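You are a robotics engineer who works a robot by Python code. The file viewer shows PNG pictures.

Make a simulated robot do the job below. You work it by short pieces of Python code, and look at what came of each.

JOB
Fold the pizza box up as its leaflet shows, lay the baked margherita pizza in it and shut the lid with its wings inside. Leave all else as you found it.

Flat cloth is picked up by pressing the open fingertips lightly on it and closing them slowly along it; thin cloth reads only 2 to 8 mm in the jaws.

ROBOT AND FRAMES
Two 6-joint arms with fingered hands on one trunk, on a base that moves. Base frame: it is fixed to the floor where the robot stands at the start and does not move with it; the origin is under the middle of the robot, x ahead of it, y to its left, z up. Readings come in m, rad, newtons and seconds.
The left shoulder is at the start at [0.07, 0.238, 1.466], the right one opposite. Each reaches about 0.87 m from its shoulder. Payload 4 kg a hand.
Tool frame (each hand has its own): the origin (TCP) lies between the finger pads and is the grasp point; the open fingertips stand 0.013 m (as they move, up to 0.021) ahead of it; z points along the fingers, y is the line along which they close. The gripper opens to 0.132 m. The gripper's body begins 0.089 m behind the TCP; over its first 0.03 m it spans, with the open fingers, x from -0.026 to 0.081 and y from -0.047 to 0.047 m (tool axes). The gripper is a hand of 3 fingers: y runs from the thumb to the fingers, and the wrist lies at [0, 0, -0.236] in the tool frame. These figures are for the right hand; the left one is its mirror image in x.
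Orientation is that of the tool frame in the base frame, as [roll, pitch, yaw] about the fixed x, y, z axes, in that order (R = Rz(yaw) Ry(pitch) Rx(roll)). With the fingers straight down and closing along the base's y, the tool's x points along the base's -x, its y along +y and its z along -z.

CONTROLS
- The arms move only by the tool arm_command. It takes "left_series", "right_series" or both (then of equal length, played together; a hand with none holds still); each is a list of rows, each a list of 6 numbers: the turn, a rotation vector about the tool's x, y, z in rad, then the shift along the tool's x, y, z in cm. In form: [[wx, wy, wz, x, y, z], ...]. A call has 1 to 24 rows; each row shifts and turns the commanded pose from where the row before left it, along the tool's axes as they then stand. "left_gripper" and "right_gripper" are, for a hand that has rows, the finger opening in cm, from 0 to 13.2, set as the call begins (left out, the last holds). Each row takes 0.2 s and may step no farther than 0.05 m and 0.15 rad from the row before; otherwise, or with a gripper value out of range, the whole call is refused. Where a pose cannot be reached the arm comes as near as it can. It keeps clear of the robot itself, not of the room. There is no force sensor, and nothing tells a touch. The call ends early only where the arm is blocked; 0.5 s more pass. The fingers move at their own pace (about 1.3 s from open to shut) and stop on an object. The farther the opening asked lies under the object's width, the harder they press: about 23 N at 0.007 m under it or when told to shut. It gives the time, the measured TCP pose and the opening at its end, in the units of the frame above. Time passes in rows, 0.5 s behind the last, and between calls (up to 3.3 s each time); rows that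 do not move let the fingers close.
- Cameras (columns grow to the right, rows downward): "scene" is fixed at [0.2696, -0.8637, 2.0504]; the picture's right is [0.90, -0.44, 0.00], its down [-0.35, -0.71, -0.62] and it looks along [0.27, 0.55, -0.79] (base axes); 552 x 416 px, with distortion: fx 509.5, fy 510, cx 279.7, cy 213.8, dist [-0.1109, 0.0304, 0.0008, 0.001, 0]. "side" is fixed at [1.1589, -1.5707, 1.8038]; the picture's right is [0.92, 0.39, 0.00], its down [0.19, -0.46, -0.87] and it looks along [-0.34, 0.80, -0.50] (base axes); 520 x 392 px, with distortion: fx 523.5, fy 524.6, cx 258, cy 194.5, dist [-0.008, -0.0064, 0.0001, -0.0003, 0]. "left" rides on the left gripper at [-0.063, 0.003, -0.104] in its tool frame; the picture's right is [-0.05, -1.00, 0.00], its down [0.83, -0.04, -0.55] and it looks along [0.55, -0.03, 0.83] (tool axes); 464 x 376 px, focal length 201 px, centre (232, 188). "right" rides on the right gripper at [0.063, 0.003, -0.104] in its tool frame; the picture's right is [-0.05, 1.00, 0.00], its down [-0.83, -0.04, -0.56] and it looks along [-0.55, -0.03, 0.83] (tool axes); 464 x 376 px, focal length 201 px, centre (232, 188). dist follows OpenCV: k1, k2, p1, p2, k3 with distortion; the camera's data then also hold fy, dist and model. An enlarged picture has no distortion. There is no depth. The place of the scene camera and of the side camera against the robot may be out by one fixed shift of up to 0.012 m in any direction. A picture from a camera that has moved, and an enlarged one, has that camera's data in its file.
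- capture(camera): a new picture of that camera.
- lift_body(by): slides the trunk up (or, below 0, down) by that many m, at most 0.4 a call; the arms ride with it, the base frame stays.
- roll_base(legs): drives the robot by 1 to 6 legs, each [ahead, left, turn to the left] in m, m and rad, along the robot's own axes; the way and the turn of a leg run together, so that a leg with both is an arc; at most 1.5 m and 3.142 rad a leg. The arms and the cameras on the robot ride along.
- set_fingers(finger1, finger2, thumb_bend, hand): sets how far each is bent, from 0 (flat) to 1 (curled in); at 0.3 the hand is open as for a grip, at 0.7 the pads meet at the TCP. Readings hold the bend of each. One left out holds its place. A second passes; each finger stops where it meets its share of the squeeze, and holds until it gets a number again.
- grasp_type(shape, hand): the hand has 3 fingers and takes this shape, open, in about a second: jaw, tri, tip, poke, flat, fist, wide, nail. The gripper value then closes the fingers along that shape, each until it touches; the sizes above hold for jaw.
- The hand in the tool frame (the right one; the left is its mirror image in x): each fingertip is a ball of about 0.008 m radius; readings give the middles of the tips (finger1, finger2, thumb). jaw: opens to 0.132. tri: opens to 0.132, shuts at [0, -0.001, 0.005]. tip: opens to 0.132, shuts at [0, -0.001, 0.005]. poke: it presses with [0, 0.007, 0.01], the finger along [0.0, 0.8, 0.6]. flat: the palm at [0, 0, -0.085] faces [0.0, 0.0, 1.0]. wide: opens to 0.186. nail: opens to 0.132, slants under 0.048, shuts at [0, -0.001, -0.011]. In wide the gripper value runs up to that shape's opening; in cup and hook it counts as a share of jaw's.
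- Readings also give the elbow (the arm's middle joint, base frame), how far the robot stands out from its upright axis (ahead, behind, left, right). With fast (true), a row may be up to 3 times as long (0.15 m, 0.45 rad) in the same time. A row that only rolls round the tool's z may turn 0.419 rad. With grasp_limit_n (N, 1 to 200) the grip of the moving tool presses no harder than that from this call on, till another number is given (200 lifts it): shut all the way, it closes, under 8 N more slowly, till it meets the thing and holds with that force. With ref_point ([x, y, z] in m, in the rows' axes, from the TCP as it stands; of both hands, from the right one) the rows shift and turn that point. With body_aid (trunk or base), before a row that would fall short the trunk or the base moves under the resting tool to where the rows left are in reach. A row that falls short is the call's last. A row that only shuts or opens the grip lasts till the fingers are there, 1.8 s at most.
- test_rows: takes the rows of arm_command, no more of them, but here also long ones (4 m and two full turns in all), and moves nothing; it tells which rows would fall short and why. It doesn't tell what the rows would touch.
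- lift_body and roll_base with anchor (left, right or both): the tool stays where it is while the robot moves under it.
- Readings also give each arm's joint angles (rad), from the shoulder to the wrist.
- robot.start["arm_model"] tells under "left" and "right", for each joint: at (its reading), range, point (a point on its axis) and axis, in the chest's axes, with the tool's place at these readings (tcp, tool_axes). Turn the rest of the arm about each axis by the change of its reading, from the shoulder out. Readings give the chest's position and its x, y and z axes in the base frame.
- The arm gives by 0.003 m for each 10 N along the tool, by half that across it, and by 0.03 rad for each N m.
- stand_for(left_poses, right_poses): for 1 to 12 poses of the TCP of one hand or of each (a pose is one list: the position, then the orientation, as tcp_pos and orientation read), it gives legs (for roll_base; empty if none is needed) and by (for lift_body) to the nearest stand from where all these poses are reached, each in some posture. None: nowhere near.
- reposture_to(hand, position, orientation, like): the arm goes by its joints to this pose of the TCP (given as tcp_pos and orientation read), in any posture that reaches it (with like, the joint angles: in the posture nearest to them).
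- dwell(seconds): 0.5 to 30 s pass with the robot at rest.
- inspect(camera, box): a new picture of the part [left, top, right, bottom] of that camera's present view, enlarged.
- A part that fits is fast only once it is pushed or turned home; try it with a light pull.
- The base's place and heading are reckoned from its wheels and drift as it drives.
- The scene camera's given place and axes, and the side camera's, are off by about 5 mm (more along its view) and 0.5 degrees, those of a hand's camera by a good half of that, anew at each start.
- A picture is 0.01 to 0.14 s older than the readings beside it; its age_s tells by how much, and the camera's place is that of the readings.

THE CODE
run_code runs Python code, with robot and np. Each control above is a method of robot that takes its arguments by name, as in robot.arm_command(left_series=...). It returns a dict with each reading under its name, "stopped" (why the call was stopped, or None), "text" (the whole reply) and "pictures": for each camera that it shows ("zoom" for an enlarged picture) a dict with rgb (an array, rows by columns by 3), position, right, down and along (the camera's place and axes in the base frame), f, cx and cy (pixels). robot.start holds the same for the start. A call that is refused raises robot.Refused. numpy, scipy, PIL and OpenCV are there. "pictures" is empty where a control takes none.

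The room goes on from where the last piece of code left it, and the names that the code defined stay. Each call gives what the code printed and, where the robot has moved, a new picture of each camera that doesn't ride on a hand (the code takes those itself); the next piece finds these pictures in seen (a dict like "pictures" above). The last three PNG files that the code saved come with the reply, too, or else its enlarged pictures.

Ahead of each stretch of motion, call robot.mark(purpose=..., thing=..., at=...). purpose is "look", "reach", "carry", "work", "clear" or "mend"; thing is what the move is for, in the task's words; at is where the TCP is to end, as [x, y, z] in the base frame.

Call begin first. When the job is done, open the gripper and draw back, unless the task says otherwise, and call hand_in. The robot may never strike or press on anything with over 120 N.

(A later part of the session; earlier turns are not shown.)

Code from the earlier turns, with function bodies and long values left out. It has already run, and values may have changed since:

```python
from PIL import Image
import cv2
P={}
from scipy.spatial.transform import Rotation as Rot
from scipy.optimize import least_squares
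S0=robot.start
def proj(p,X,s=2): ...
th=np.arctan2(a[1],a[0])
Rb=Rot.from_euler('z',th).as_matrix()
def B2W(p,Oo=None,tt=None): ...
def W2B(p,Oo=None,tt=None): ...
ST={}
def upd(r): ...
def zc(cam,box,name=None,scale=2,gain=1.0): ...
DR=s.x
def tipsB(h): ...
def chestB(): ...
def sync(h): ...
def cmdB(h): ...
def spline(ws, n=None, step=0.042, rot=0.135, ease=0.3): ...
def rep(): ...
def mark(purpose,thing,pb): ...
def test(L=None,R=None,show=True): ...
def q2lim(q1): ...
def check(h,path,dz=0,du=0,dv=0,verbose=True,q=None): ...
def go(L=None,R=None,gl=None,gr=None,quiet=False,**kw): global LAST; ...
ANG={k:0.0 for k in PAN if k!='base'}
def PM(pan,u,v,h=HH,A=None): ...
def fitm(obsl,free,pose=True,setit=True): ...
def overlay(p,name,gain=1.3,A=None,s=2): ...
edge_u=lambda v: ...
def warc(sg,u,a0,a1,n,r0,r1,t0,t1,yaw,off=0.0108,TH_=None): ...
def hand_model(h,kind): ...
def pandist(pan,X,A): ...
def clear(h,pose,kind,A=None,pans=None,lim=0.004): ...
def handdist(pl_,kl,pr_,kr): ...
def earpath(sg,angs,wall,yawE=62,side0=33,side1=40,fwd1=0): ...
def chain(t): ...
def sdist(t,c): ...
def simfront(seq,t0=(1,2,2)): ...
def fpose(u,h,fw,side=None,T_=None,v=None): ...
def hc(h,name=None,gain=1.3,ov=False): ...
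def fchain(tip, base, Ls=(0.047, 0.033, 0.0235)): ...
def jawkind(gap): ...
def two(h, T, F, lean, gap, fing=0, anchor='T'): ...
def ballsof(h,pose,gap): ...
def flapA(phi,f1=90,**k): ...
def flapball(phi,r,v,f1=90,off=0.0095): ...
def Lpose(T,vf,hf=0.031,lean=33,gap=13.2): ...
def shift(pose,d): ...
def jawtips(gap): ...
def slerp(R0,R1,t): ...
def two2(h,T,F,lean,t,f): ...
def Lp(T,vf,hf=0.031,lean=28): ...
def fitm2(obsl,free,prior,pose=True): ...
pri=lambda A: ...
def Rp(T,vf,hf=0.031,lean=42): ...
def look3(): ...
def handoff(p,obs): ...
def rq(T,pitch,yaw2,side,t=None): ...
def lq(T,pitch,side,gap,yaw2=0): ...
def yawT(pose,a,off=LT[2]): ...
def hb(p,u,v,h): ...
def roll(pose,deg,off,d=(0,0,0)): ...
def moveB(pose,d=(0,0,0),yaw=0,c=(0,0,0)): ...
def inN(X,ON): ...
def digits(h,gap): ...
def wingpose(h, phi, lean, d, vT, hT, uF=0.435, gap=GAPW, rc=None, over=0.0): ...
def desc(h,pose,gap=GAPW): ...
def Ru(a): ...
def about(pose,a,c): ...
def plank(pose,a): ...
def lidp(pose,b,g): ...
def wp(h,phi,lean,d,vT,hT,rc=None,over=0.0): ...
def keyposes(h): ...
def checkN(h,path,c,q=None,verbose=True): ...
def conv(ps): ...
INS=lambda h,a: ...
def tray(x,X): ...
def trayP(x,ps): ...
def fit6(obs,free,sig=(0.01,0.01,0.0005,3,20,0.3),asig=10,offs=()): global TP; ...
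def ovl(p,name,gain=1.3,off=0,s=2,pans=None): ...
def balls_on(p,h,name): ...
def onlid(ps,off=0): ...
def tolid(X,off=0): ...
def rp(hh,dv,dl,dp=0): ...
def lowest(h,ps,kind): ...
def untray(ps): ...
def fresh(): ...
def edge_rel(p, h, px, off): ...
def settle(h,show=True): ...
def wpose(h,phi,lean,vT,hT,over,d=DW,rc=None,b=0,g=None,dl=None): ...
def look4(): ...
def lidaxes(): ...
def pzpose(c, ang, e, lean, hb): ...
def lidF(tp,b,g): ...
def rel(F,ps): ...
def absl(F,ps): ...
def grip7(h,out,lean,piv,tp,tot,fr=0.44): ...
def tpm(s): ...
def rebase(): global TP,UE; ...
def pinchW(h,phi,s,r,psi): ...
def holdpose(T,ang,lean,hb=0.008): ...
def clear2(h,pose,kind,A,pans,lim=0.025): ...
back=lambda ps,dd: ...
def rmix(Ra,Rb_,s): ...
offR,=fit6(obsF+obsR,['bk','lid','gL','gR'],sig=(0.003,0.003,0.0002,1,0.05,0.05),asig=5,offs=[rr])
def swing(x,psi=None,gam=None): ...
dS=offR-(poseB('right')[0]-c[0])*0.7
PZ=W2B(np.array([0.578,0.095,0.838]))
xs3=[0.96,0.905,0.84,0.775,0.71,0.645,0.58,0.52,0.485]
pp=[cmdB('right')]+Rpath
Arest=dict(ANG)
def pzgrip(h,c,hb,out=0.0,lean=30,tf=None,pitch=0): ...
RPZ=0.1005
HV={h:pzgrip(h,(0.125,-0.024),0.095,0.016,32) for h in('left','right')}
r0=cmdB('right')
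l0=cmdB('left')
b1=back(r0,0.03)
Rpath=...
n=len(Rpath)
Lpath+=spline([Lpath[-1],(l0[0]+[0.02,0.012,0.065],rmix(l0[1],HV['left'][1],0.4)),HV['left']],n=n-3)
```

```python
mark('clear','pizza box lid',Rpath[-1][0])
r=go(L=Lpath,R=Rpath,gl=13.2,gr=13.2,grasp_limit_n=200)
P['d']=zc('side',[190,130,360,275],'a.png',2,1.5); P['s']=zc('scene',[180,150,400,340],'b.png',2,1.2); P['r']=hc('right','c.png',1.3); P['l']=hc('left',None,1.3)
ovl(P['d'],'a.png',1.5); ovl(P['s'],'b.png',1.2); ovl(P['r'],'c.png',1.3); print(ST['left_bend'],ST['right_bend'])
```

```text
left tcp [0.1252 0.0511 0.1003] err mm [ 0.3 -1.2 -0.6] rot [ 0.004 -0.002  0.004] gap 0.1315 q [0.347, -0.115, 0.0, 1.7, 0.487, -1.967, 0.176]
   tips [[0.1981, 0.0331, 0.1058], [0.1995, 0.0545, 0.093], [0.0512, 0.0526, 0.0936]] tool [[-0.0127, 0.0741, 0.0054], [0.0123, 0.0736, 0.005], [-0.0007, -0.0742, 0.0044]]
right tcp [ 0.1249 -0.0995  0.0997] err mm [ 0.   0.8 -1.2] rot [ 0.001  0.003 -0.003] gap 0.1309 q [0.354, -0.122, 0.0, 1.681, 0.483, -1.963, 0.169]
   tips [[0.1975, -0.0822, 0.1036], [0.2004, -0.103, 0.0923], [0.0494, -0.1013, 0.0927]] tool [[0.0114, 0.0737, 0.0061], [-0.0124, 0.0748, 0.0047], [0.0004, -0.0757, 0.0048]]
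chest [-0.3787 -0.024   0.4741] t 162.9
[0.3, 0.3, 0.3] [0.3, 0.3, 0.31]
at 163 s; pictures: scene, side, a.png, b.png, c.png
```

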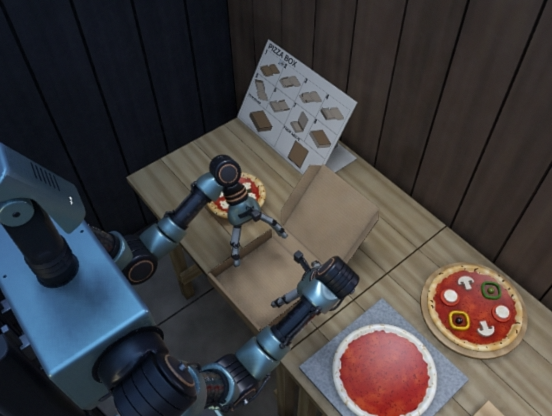

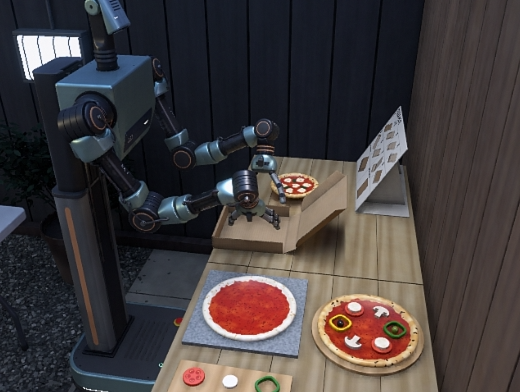

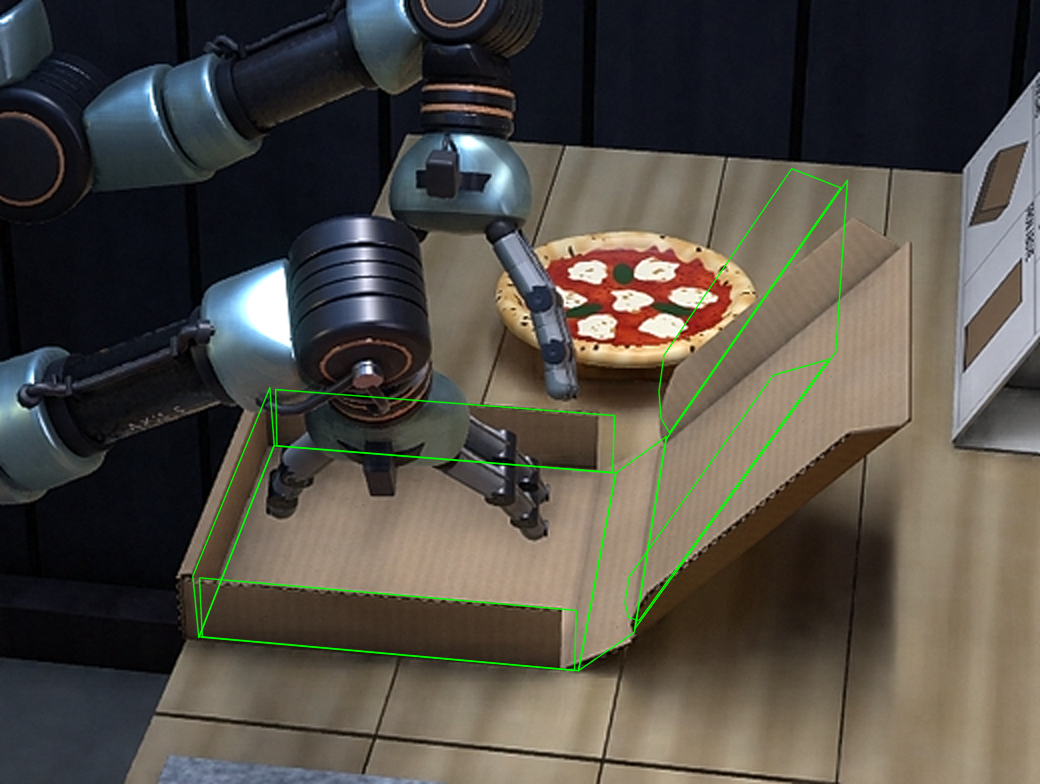

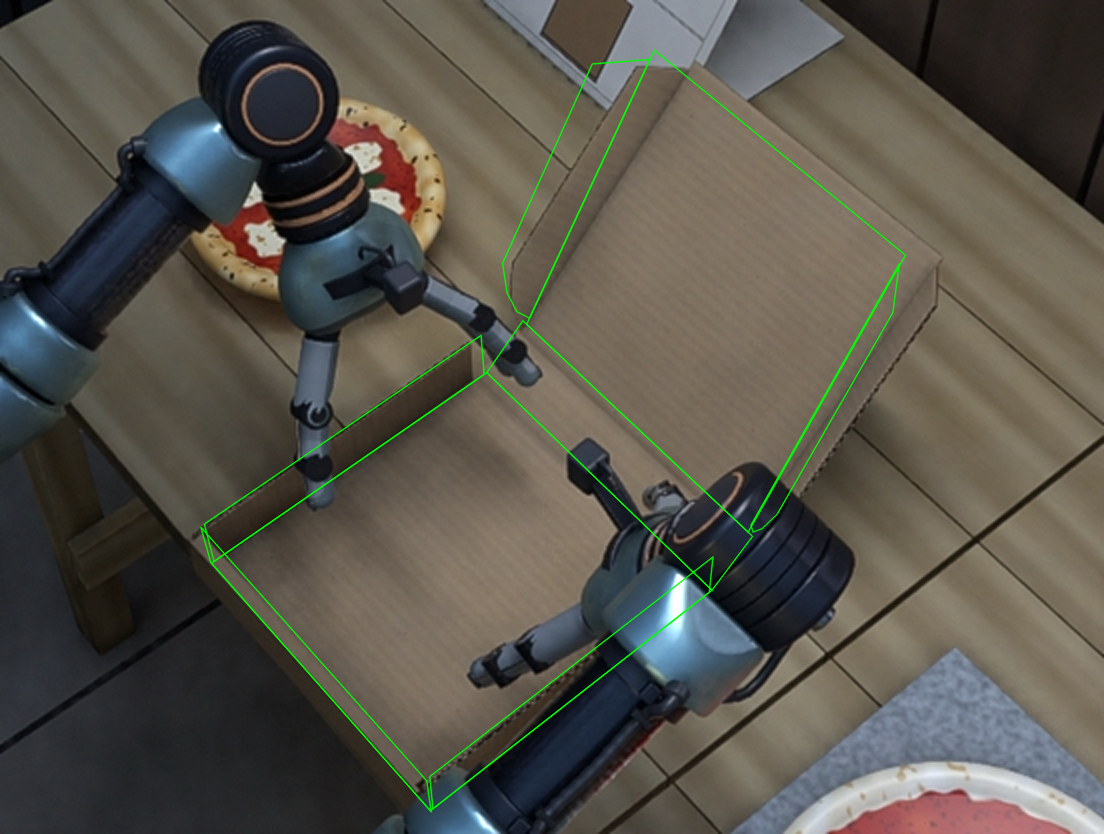

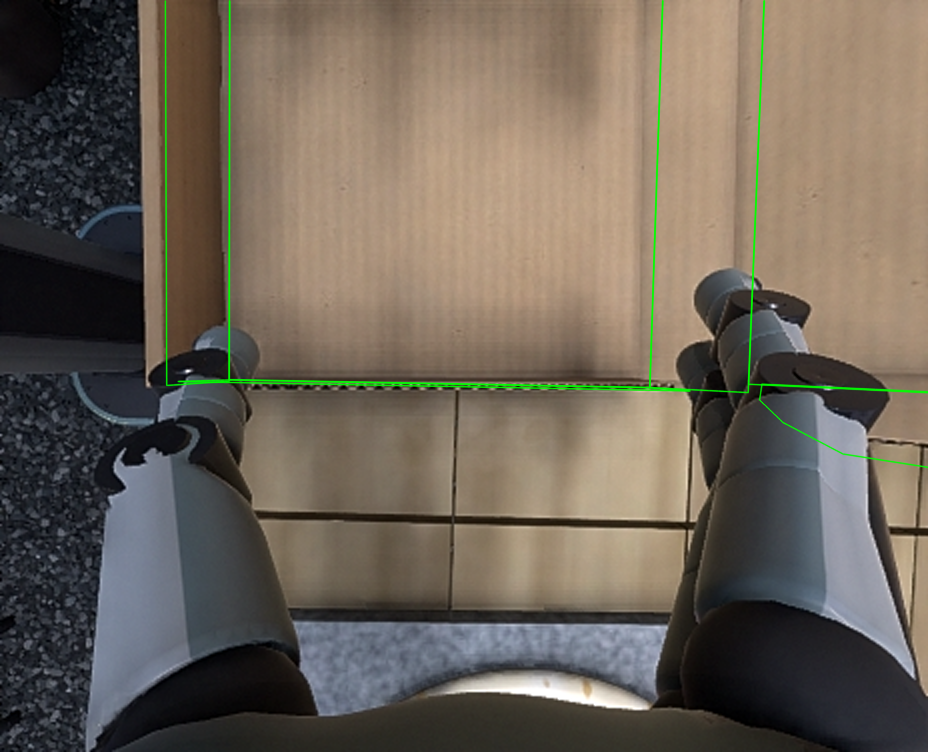

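```python
s,d=P['s'],P['d']
obsF=[(s,('gL',0.4767,0.1417),636,67),(s,('lid',0.4965,0.1075),696,63),(s,('lid',0.4965,-0.1075),942,259),(s,('gR',0.4767,-0.1417),937,304),(s,('wL',0.2267,0.1542),469,345),(s,('f1',-0.0467,0.1123),191,540),(s,('f1',-0.0467,-0.1123),416,788),
(d,('gL',0.4767,0.1417),852,219),(d,('lid',0.4965,0.1075),910,243),(d,('lid',0.4965,-0.1075),912,420),(d,('gR',0.4767,-0.1417),850,431),(d,('wL',0.2267,0.1542),599,413),(d,('wR',0.2267,-0.1542),561,609),(d,('wR',0.2267,-0.1115),563,667),(d,('bk',0.274,-0.1115),630,641),(d,('f1',-0.0467,-0.1123),177,576),(d,('f1',-0.002,-0.1123),184,637)]
fit6(obsF,['bk','lid','gL','gR','wL','wR','f1'],sig=(0.02,0.02,0.0002,3,0.05,0.05),asig=15)
rebase(); PZ=W2B(np.array([0.578,0.095,0.838])); print(PZ)
ovl(P['r'],'c.png',1.3)
def ring(p,name,c,R=0.0855,r=0.007,gain=1.3,off=0):
    im=cv2.resize(np.clip(p['rgb'].astype(float)*gain,0,255).astype(np.uint8),None,fx=2,fy=2,interpolation=cv2.INTER_CUBIC)
    X=ringsil(p,np.array(c)+off,R,r); ok=(X-p['position'])@p['along']>0.02
    for q in proj(p,X[ok]): cv2.circle(im,(int(round(q[0])),int(round(q[1]))),1,(0,255,0),-1)
    Image.fromarray(im).save(name)
def ringsil(p,c,R,r,n=180):
    a=np.linspace(0,2*np.pi,n,endpoint=False); e=np.c_[np.cos(a),np.sin(a),0*a]; C_=B2W(np.array(c)+R*e); ew=e@Rb.T; tg=np.cross([0,0,1],ew)
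    vw=C_-p['position']; nn=np.cross(tg,vw); nn/=np.linalg.norm(nn,axis=1)[:,None]; nn*=np.sign(np.sum(nn*ew,1))[:,None]
    return C_+r*nn
pz=zc('side',[260,165,330,210],None); ring(pz,'a.png',PZ,gain=1.4); P['pzs']=pz
ring(P['l'],'b.png',PZ)
```

```text
tray [-10.4  -2.   -0. ] [ 0.71 -0.04 -0.03] {'bk': 30.1, 'lid': 17.4, 'gL': 59.5, 'gR': 47.5, 'wL': 88.1, 'wR': 89.7, 'f1': 88.5} offs []
res [ 1.8  0.2 -0.5 -1.7  0.8 -1.9 -1.9  1.1 -0.3 -1.1 -2.4 -1.9  1.4  2.9  1.7 -1.2  0.7 -0.9 -1.4 -0.8  1.2  0.5 -1.4  1.4  0.3  0.  -3.   0.9  0.3  1.6  1.5
 -0.  -0.1  0.3]
frame [ 0.4293 -0.2401  0.8023] 15.006423378332435 edge 0.0032264107833329695 chest [-0.3685 -0.016   0.4741]
[0.2304 0.2851 0.0357]
at 163 s; pictures: c.png, a.png, b.png
```

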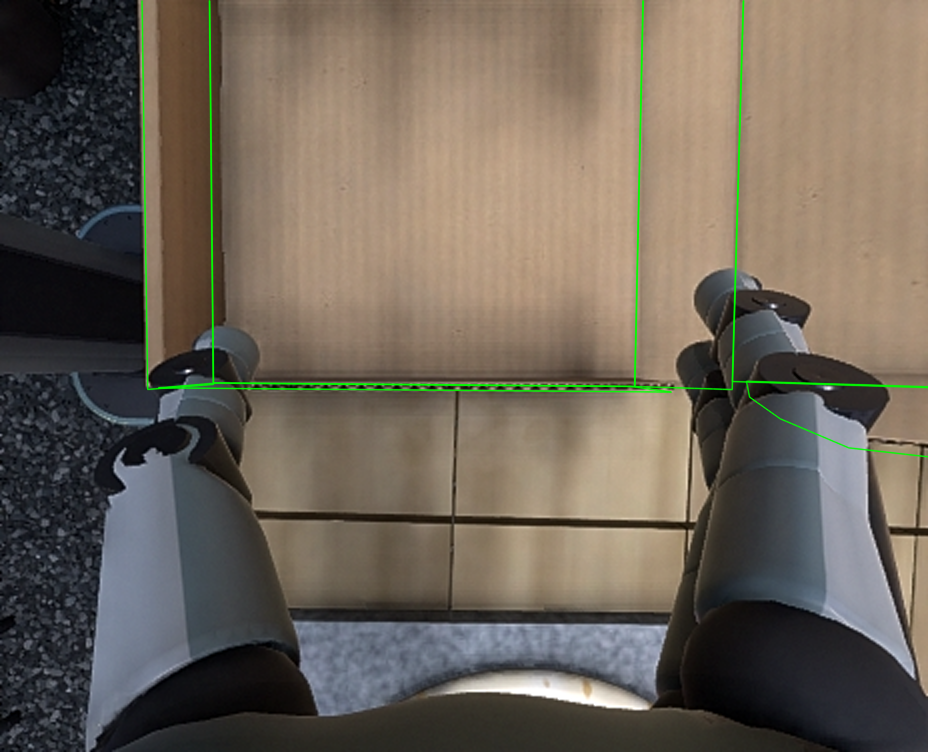

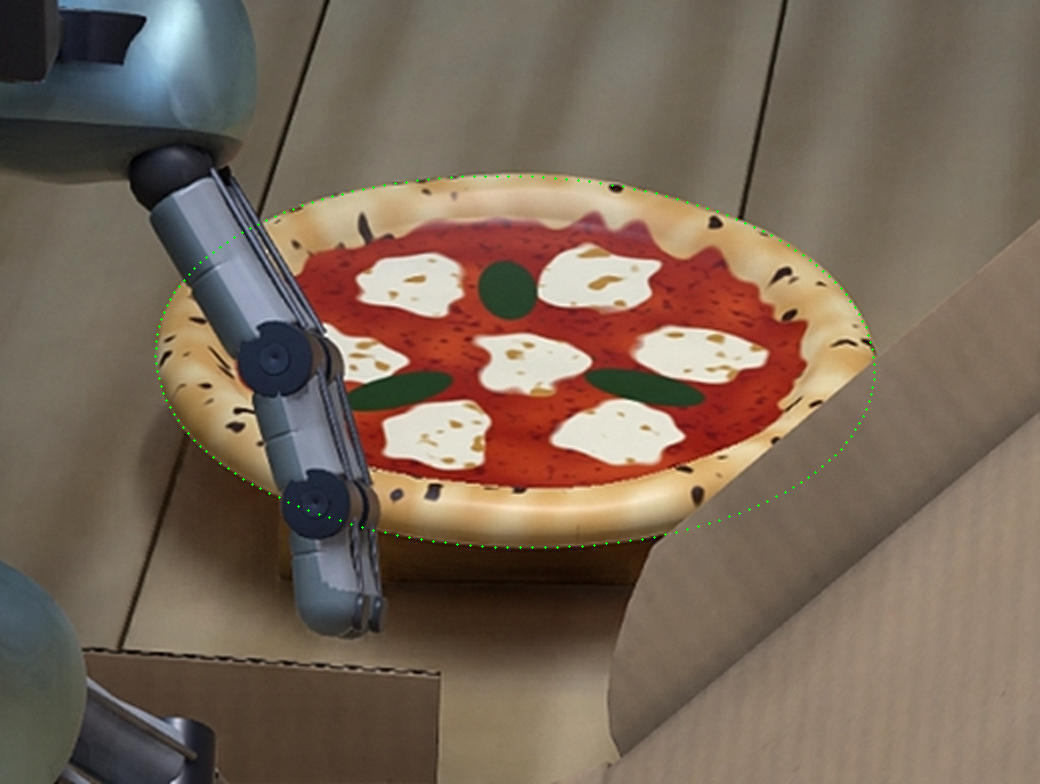

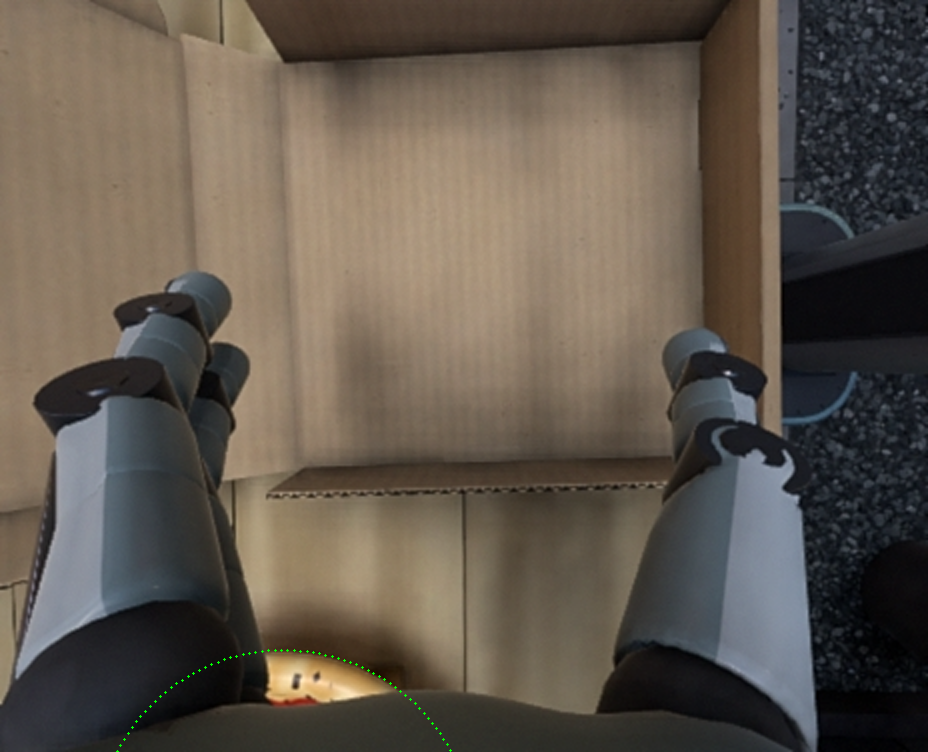

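```python
a=np.degrees(th)-np.degrees(ST['robot x, y, heading'][2]+DR[3]); print('box heading minus robot heading',a)
cp,cR=chestB(); tgt=np.array([cp[0]+0.006,0.232]); dl=cR[:2,:2].T@(tgt-cp[:2]); print('leg',dl)
for h in('left','right'): check(h,[pzgrip(h,PZ,0.07,0.012,32),pzgrip(h,PZ,0.034,0,32),pzgrip(h,PZ,0.065,0,32)],du=0.006,dv=0.232-cp[1])
mark('reach','margherita pizza',PZ+[0,0,0.06])
for h in('left','right'):
    r=upd(robot.set_fingers(finger1=0.0,finger2=0.27,thumb_bend=0.27,hand=h)); print(h,r[h+'_fingertips'],r[h+'_bend'])
```

```text
box heading minus robot heading 0.7902255777572833
leg [0.0022 0.2481]
left 3 err 0.0000 margin 0.23 chest 0.256 elbow 1.11 q [ 0.61  0.02  0.    1.19  0.58 -1.76  0.05]
right 3 err 0.0000 margin 0.17 chest 0.028 elbow 0.99 q [ 0.66 -0.23  0.    1.08  0.38 -1.67  0.09]
left [[-0.0113, 0.1036, -0.0126], [0.0116, 0.0772, 0.0038], [0.0, -0.0784, 0.0022]] [0.0, 0.27, 0.18]
right [[0.0118, 0.1034, -0.0127], [-0.0123, 0.0773, 0.004], [0.0003, -0.078, 0.0041]] [0.0, 0.28, 0.2]
at 165 s; pictures: scene, side
```

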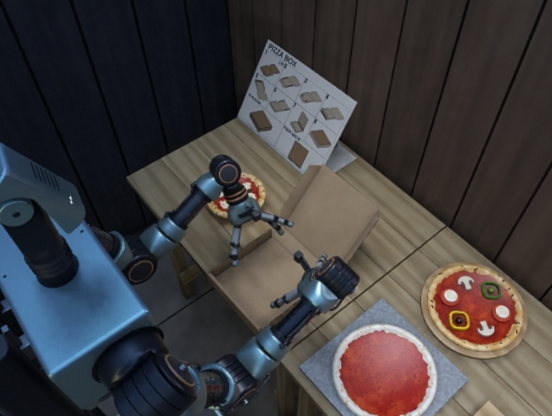

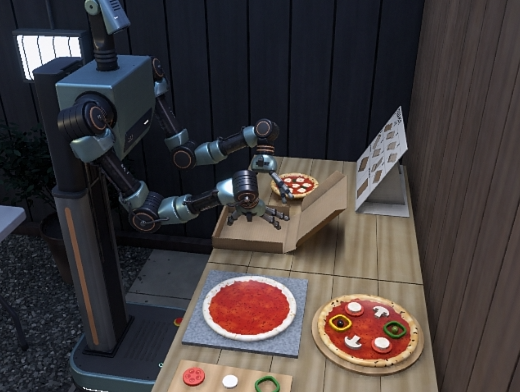

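```python
r=upd(robot.roll_base(legs=[[0.002,0.25,0.0]])); print(r['stopped'],[k for k in r if k not in S0],ST['robot x, y, heading'])
sync('left'); sync('right'); rep()
P['l']=hc('left',None); P['r']=hc('right',None); ring(P['l'],'a.png',PZ); ring(P['r'],'b.png',PZ)
P['s']=zc('scene',[160,130,380,320],'c.png',2,1.2)
```

```text
None [] [0.0196, -0.1064, 0.227]
left tcp [0.1427 0.3041 0.0991] err mm [0. 0. 0.] rot [ 0.  0. -0.] gap 0.1687 q [0.346, -0.117, 0.0, 1.7, 0.485, -1.967, 0.175]
   tips [[0.2448, 0.2931, 0.1206], [0.2206, 0.3057, 0.0933], [0.0646, 0.3092, 0.0936]] tool [[-0.0113, 0.1036, -0.0126], [0.0116, 0.0772, 0.0038], [0.0, -0.0784, 0.0022]]
right tcp [0.1419 0.1526 0.0991] err mm [0. 0. 0.] rot [ 0. -0.  0.] gap 0.1679 q [0.356, -0.12, 0.0, 1.679, 0.485, -1.963, 0.169]
   tips [[0.2449, 0.1598, 0.1211], [0.2198, 0.1475, 0.0926], [0.064, 0.1518, 0.0924]] tool [[0.0116, 0.1041, -0.0134], [-0.0123, 0.0773, 0.004], [0.0003, -0.078, 0.0041]]
chest [-0.3609  0.2398  0.4747] t 166.5
at 166 s; pictures: scene, side, a.png, b.png, c.png
```

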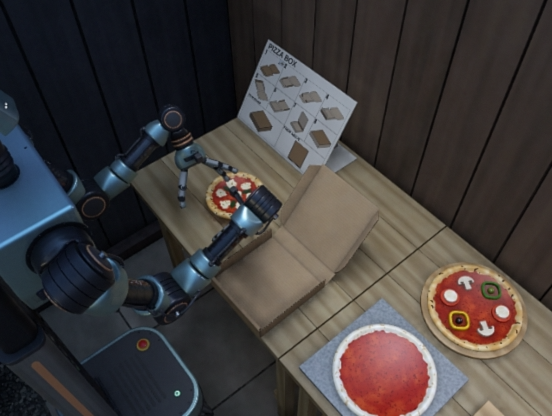

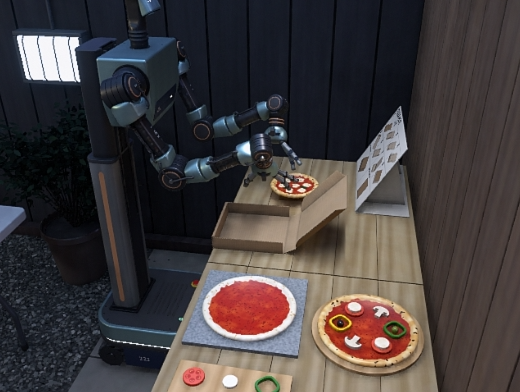

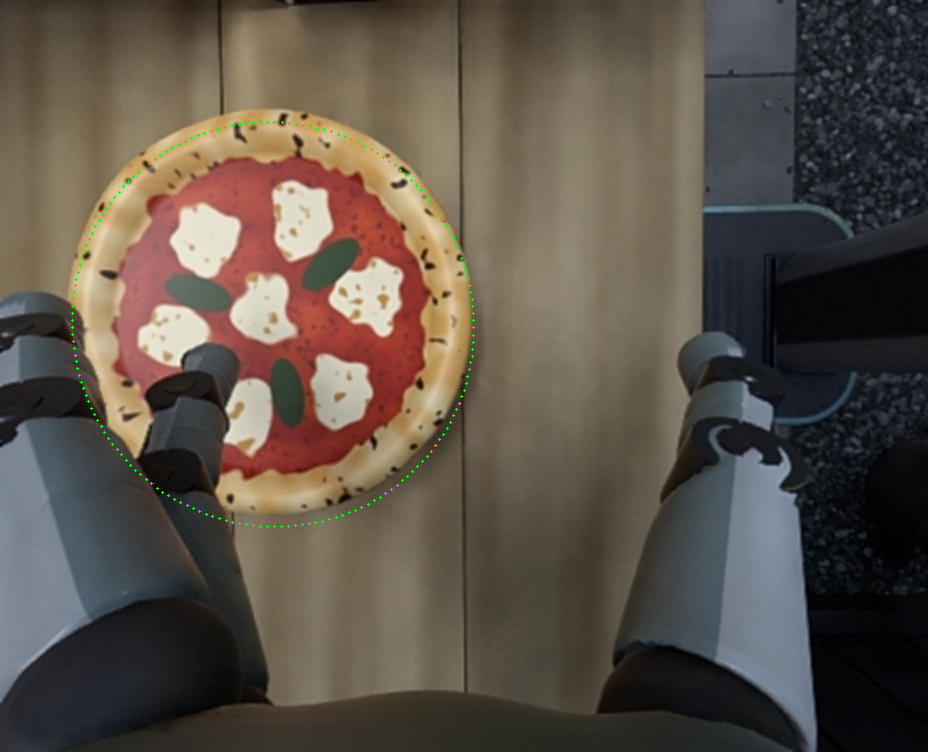

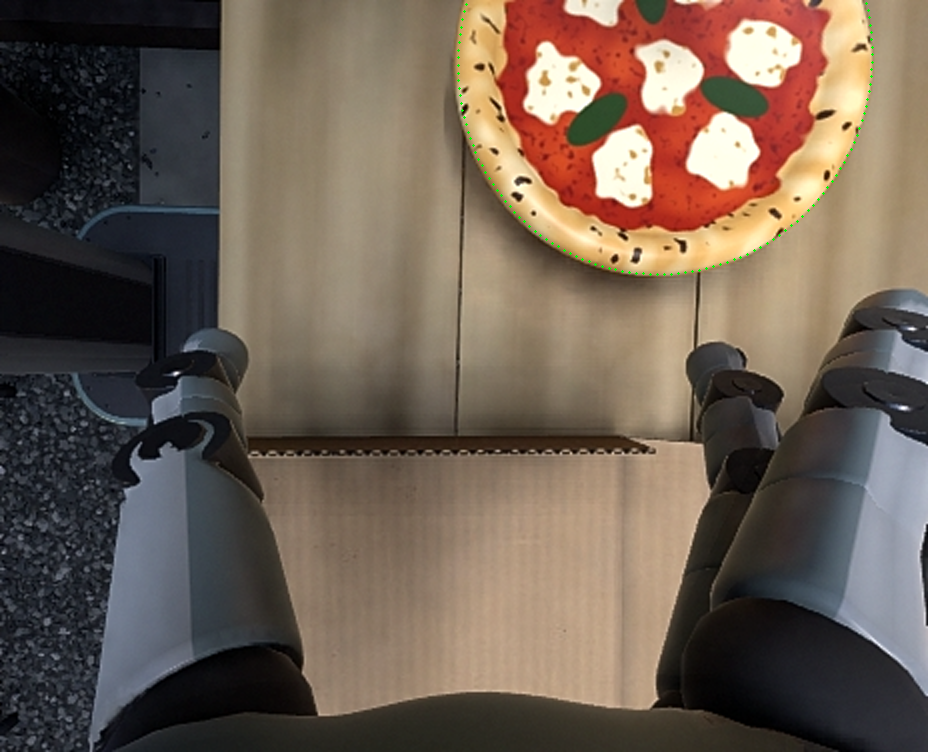

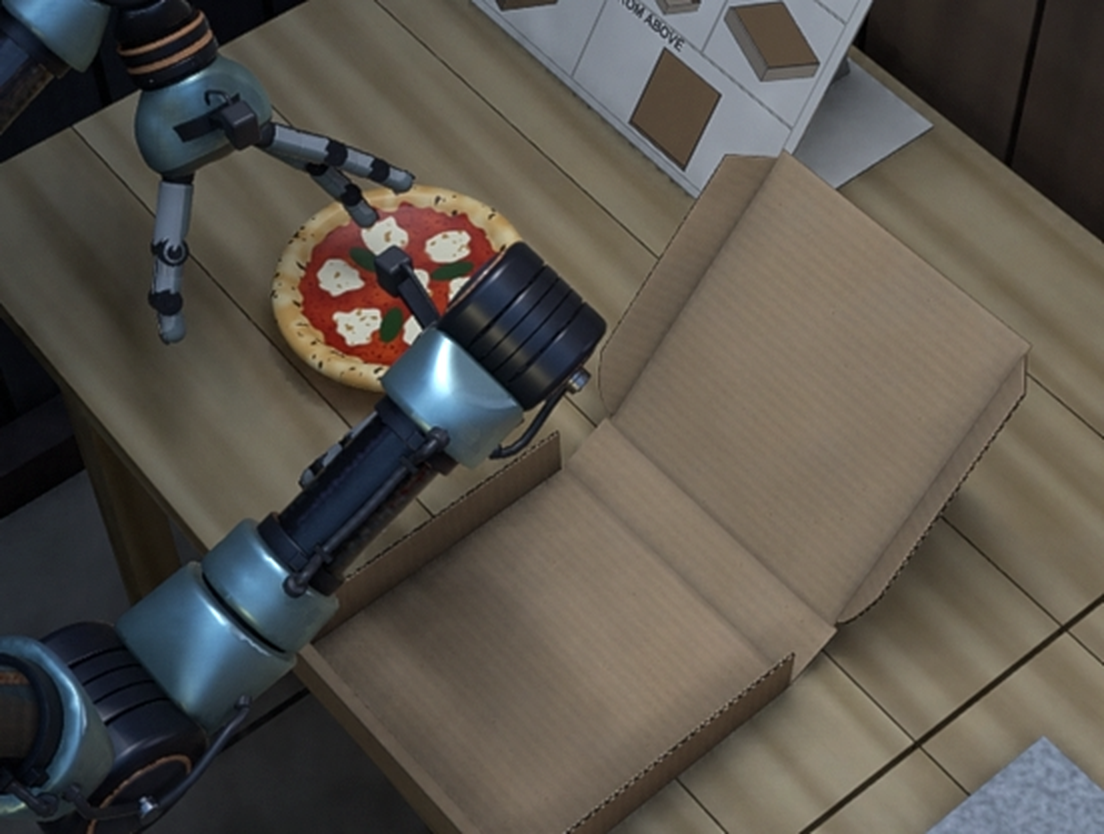

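```python
TF={h:(np.array(ST[h+'_fingertips'][2]),np.array(ST[h+'_fingertips'][1])) for h in('left','right')}
TF={'left':(np.array([0,-0.0783,0.003]),np.array([0.012,0.0772,0.0038])),'right':(np.array([0,-0.0781,0.0035]),np.array([-0.012,0.0773,0.004]))}
pg=lambda h,c,hb,out=0.0,lean=32: pzgrip(h,c,hb,out,lean,TF[h])
PP={}
for h in('left','right'):
    e=pg(h,PZ+[0,-0.002,0],0.050,0.018); c=cmdB(h)
    PP[h]=spline([c,(c[0]+(e[0]-c[0])*[0.7,0.8,0.35],e[1]),e],n=5); check(h,PP[h])
t=test(PP['left'],PP['right'])
if 'every row is in reach' in t:
    mark('reach','margherita pizza',PP['left'][-1][0]); r=go(L=PP['left'],R=PP['right'])
    P['l']=hc('left',None); P['r']=hc('right',None); settle('left'); settle('right'); ring(P['l'],'a.png',PZ); balls_on(P['l'],'left','a.png'); ring(P['r'],'b.png',PZ); balls_on(P['r'],'right','b.png')
    P['d']=zc('side',[250,150,340,215],'c.png',2,1.5); balls_on(P['d'],'left','c.png'); balls_on(P['d'],'right','c.png')
```

```text
left 5 err 0.0000 margin 0.07 chest 0.114 elbow 1.18 q [ 0.59  0.04  0.    1.18  0.6  -1.73  0.03]
right 5 err 0.0000 margin 0.09 chest 0.036 elbow 1.07 q [ 0.64 -0.18  0.    1.07  0.42 -1.65  0.06]
every row is in reach
left tcp [0.2313 0.3578 0.0579] err mm [ 0.8 -3.4  1.8] rot [ 0.001  0.001 -0.003] gap 0.1687 q [0.585, 0.051, 0.0, 1.196, 0.607, -1.745, 0.033]
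   tips [[0.3336, 0.3481, 0.0791], [0.3092, 0.3606, 0.052], [0.1531, 0.3618, 0.0526]] tool [[-0.0113, 0.1036, -0.0126], [0.0116, 0.0772, 0.0038], [0.0, -0.0784, 0.0022]]
right tcp [0.2303 0.2    0.056 ] err mm [-0.1 -4.8 -0.3] rot [0.005 0.003 0.001] gap 0.1679 q [0.627, -0.187, 0.0, 1.098, 0.412, -1.667, 0.063]
   tips [[0.3332, 0.2093, 0.0778], [0.3083, 0.1967, 0.0493], [0.1525, 0.1974, 0.0495]] tool [[0.0116, 0.1041, -0.0134], [-0.0123, 0.0773, 0.004], [0.0003, -0.078, 0.0041]]
chest [-0.3598  0.234   0.4734] t 167.9
left settled by mm [-0.2 -1.3 -0.8] err to cmd [ 0.6 -4.7  1. ]
right settled by mm [ 0.6  2.2 -0.4] err to cmd [ 0.6 -2.6 -0.7]
at 168 s; pictures: scene, side, a.png, b.png, c.png
```

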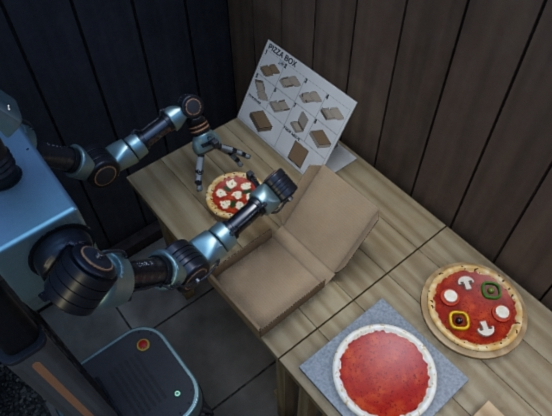

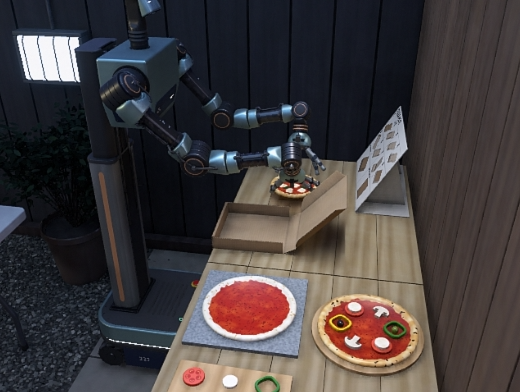

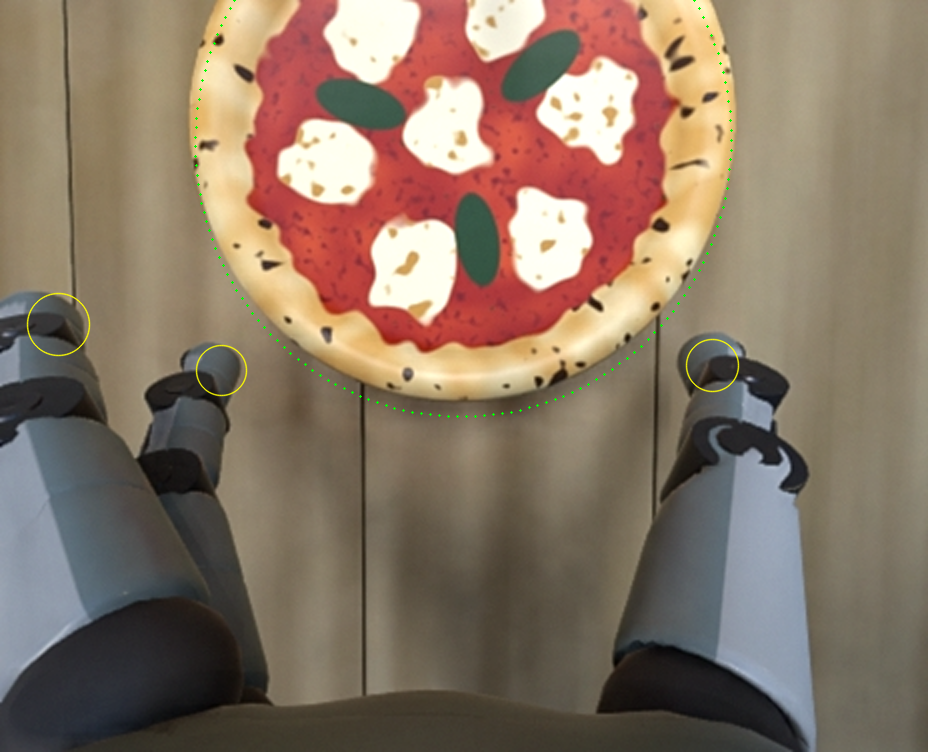

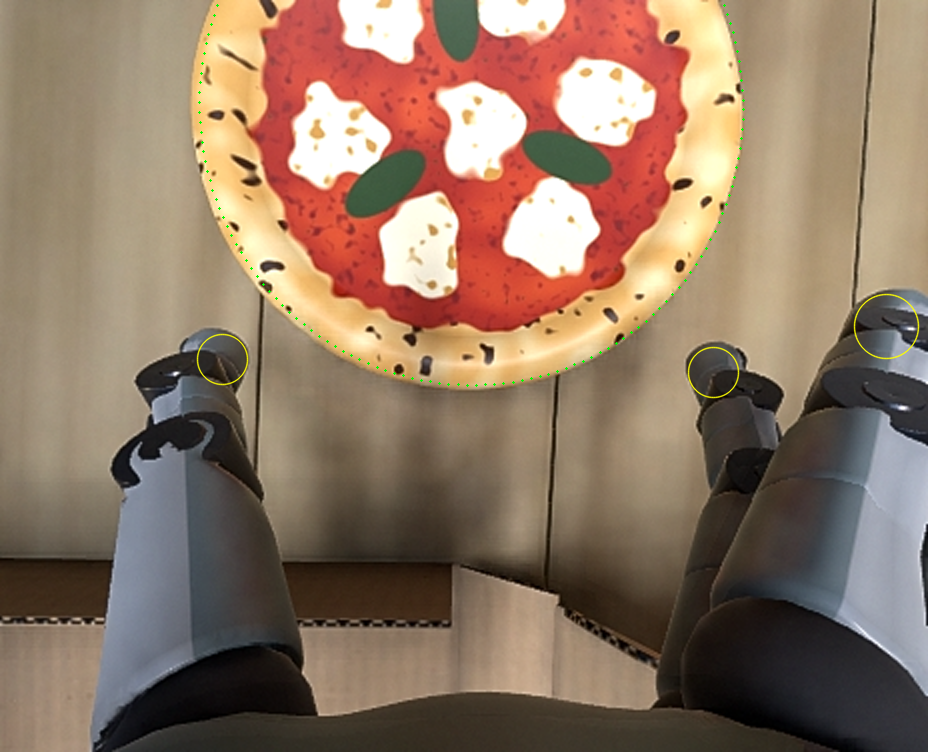

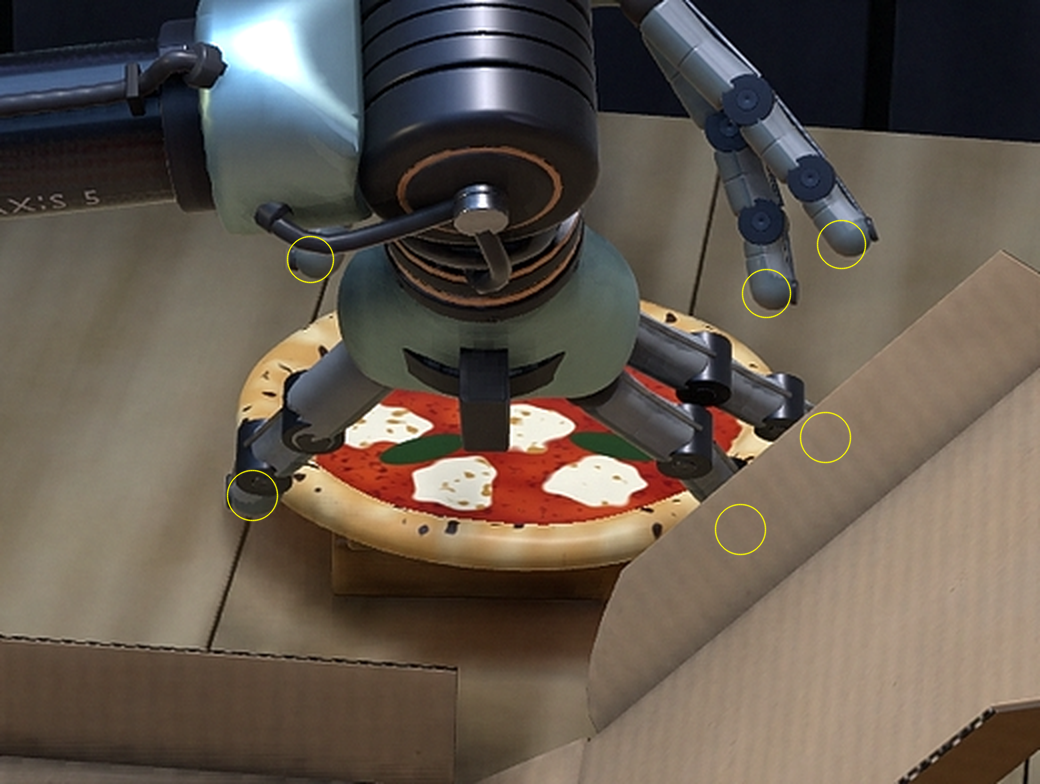

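```python
def fitring(p,c,R=0.0855,r=0.007,span=14,name=None,mask=None):
    im=cv2.resize(p['rgb'].astype(np.float32),None,fx=2,fy=2,interpolation=cv2.INTER_CUBIC); sc=cv2.GaussianBlur(im[...,0]*1.3-im[...,2],(0,0),1.0)
    c=np.array(c,float)
    for it in range(3):
        X=ringsil(p,c,R,r); q=proj(p,X); cc=proj(p,B2W(c)); nr=q-cc; nr/=np.linalg.norm(nr,axis=1)[:,None]
        ts=np.arange(-span,span+0.1,0.5); pts=[];idx=[]
        for i in range(len(q)):
            a,b_=q[i]+nr[i]*-span,q[i]+nr[i]*span
            if min(a.min(),b_.min())<3 or max(a[0],b_[0])>im.shape[1]-3 or max(a[1],b_[1])>im.shape[0]-3: continue
            if mask is not None and not mask(q[i]): continue
            L=q[i]+ts[:,None]*nr[i]; v_=cv2.remap(sc,L[:,0].astype(np.float32)[None],L[:,1].astype(np.float32)[None],cv2.INTER_LINEAR)[0]; g=np.diff(v_); j=int(np.argmin(g))
            if g[j]<-3: pts.append(q[i]+(ts[j]+0.25)*nr[i]); idx.append(i)
        pts=np.array(pts); idx=np.array(idx)
        s_=least_squares(lambda x:np.sum((proj(p,ringsil(p,x,R,r)[idx])-pts)*nr[idx],1),c,x_scale=0.001,loss='soft_l1'); c=s_.x; span=max(7,span*0.6)
    print('ring',np.round(c,4),len(pts),'rms',round(float(np.median(np.abs(s_.fun))),2))
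    if name: ring(p,name,c,R,r)
    return c
cL=fitring(P['l'],PZ+[0,-0.004,0.002],name='a.png'); cR_=fitring(P['r'],PZ,name='b.png')
for h,c in(('left',cL),('right',cR_)): print(h,tipsB(h)[1:]-c)
```

```text
ring [0.2306 0.2788 0.0375] 113 rms 0.61
ring [0.2288 0.284  0.0369] 111 rms 0.34
left [[ 0.0784  0.0803  0.0132]
 [-0.0776  0.0819  0.0147]]
right [[ 0.0801 -0.085   0.0119]
 [-0.0757 -0.0845  0.0122]]
at 168 s; pictures: a.png, b.png
```

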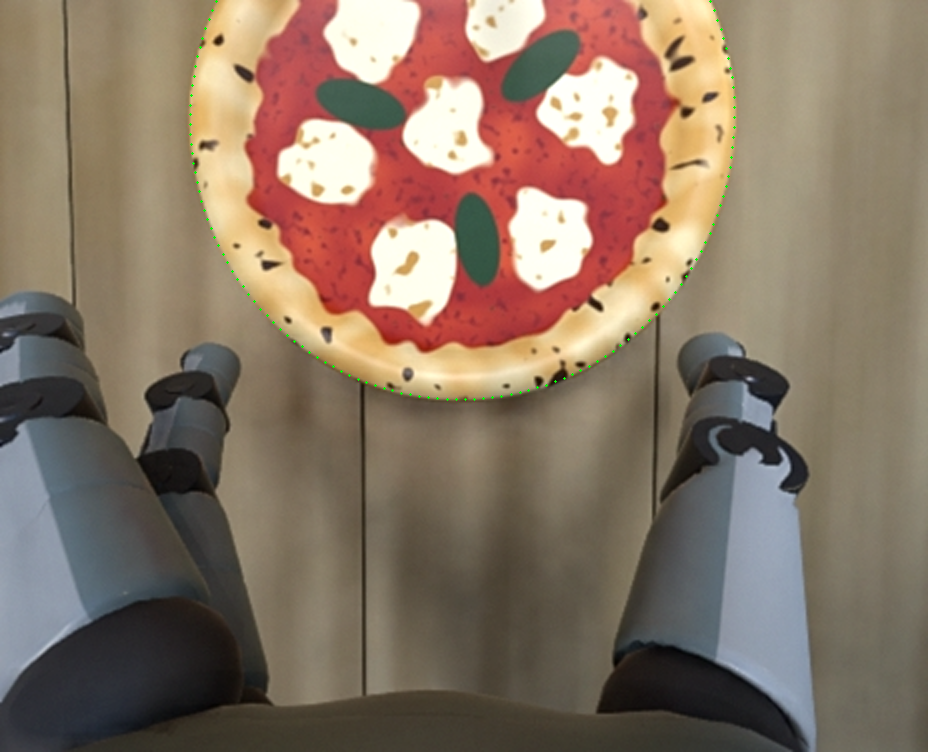

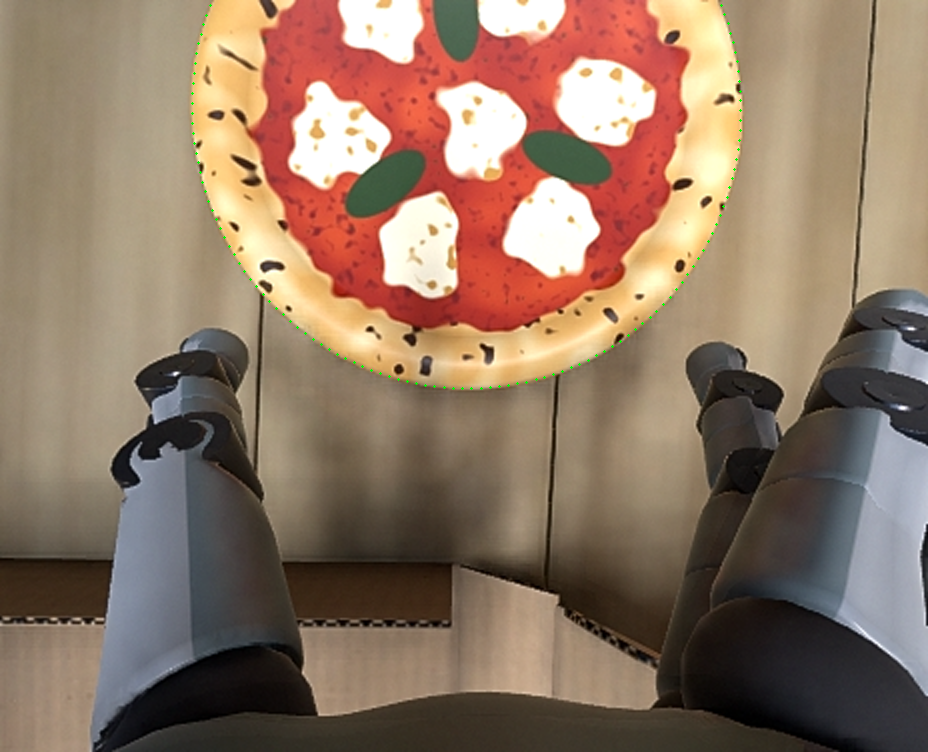

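```python
PG={}
for h,c,sg in(('left',cL,1),('right',cR_,-1)):
    m_=(tipsB(h)[1:]-c).mean(0); c0=cmdB(h)
    PG[h]=[shift(c0,np.array([0,sg*lat,hh])-m_) for lat,hh in[(0.078,0.002),(0.070,-0.002),(0.0635,-0.002),(0.0594,-0.002)]]
    check(h,PG[h])
mark('reach','margherita pizza',PG['left'][-1][0]); r=go(L=PG['left'],R=PG['right'])
P['l']=hc('left',None); P['r']=hc('right',None); settle('left'); settle('right')
cL2=fitring(P['l'],cL,name='a.png',mask=lambda q:q[1]<280 or 330<q[0]<600); cR2=fitring(P['r'],cR_,name='b.png',mask=lambda q:q[1]<280 or 330<q[0]<600)
for h,c in(('left',cL2),('right',cR2)): print(h,tipsB(h)[1:]-c,np.linalg.norm((tipsB(h)[1:]-c)[:,:2],axis=1))
P['d']=zc('side',[250,150,340,215],'c.png',2,1.5)
```

```text
left 4 err 0.0000 margin 0.30 chest 0.241 elbow 1.14 q [ 0.58  0.01  0.    1.14  0.57 -1.69  0.02]
right 4 err 0.0000 margin 0.17 chest 0.016 elbow 1.02 q [ 0.64 -0.23  0.    1.02  0.37 -1.6   0.06]
left tcp [0.2301 0.3389 0.0387] err mm [ 0.  -0.6 -1.4] rot [ 0.007  0.002 -0.004] gap 0.1701 q [0.581, 0.007, 0.0, 1.152, 0.562, -1.696, 0.019]
   tips [[0.3325, 0.329, 0.0597], [0.308, 0.3416, 0.0327], [0.1506, 0.3439, 0.0343]] tool [[-0.0113, 0.1036, -0.0126], [0.0116, 0.0772, 0.0038], [0.0003, -0.0798, 0.001]]
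right tcp [0.2291 0.2276 0.0424] err mm [ 1.  -2.5  0.1] rot [ 0.003  0.002 -0.003] gap 0.1701 q [0.627, -0.234, 0.0, 1.04, 0.368, -1.602, 0.065]
   tips [[0.332, 0.2365, 0.0643], [0.3086, 0.2234, 0.0373], [0.149, 0.223, 0.0379]] tool [[0.0116, 0.1041, -0.0134], [-0.0121, 0.0788, 0.0024], [-0.0004, -0.0804, 0.0011]]
chest [-0.3601  0.2344  0.4734] t 169.2
left settled by mm [-0.2 -2.   2.6] err to cmd [-0.2 -2.6  1.2]
right settled by mm [0.4 0.  0.8] err to cmd [ 1.4 -2.5  0.9]
ring [0.2306 0.2798 0.0383] 70 rms 0.63
ring [0.2302 0.2839 0.0384] 75 rms 1.18
left [[ 0.0771  0.0597 -0.0033]
 [-0.0802  0.0623 -0.0011]] [0.0975 0.1016]
right [[ 0.0787 -0.0605 -0.0006]
 [-0.0809 -0.0609  0.0006]] [0.0993 0.1013]
at 169 s; pictures: scene, side, a.png, b.png, c.png
```

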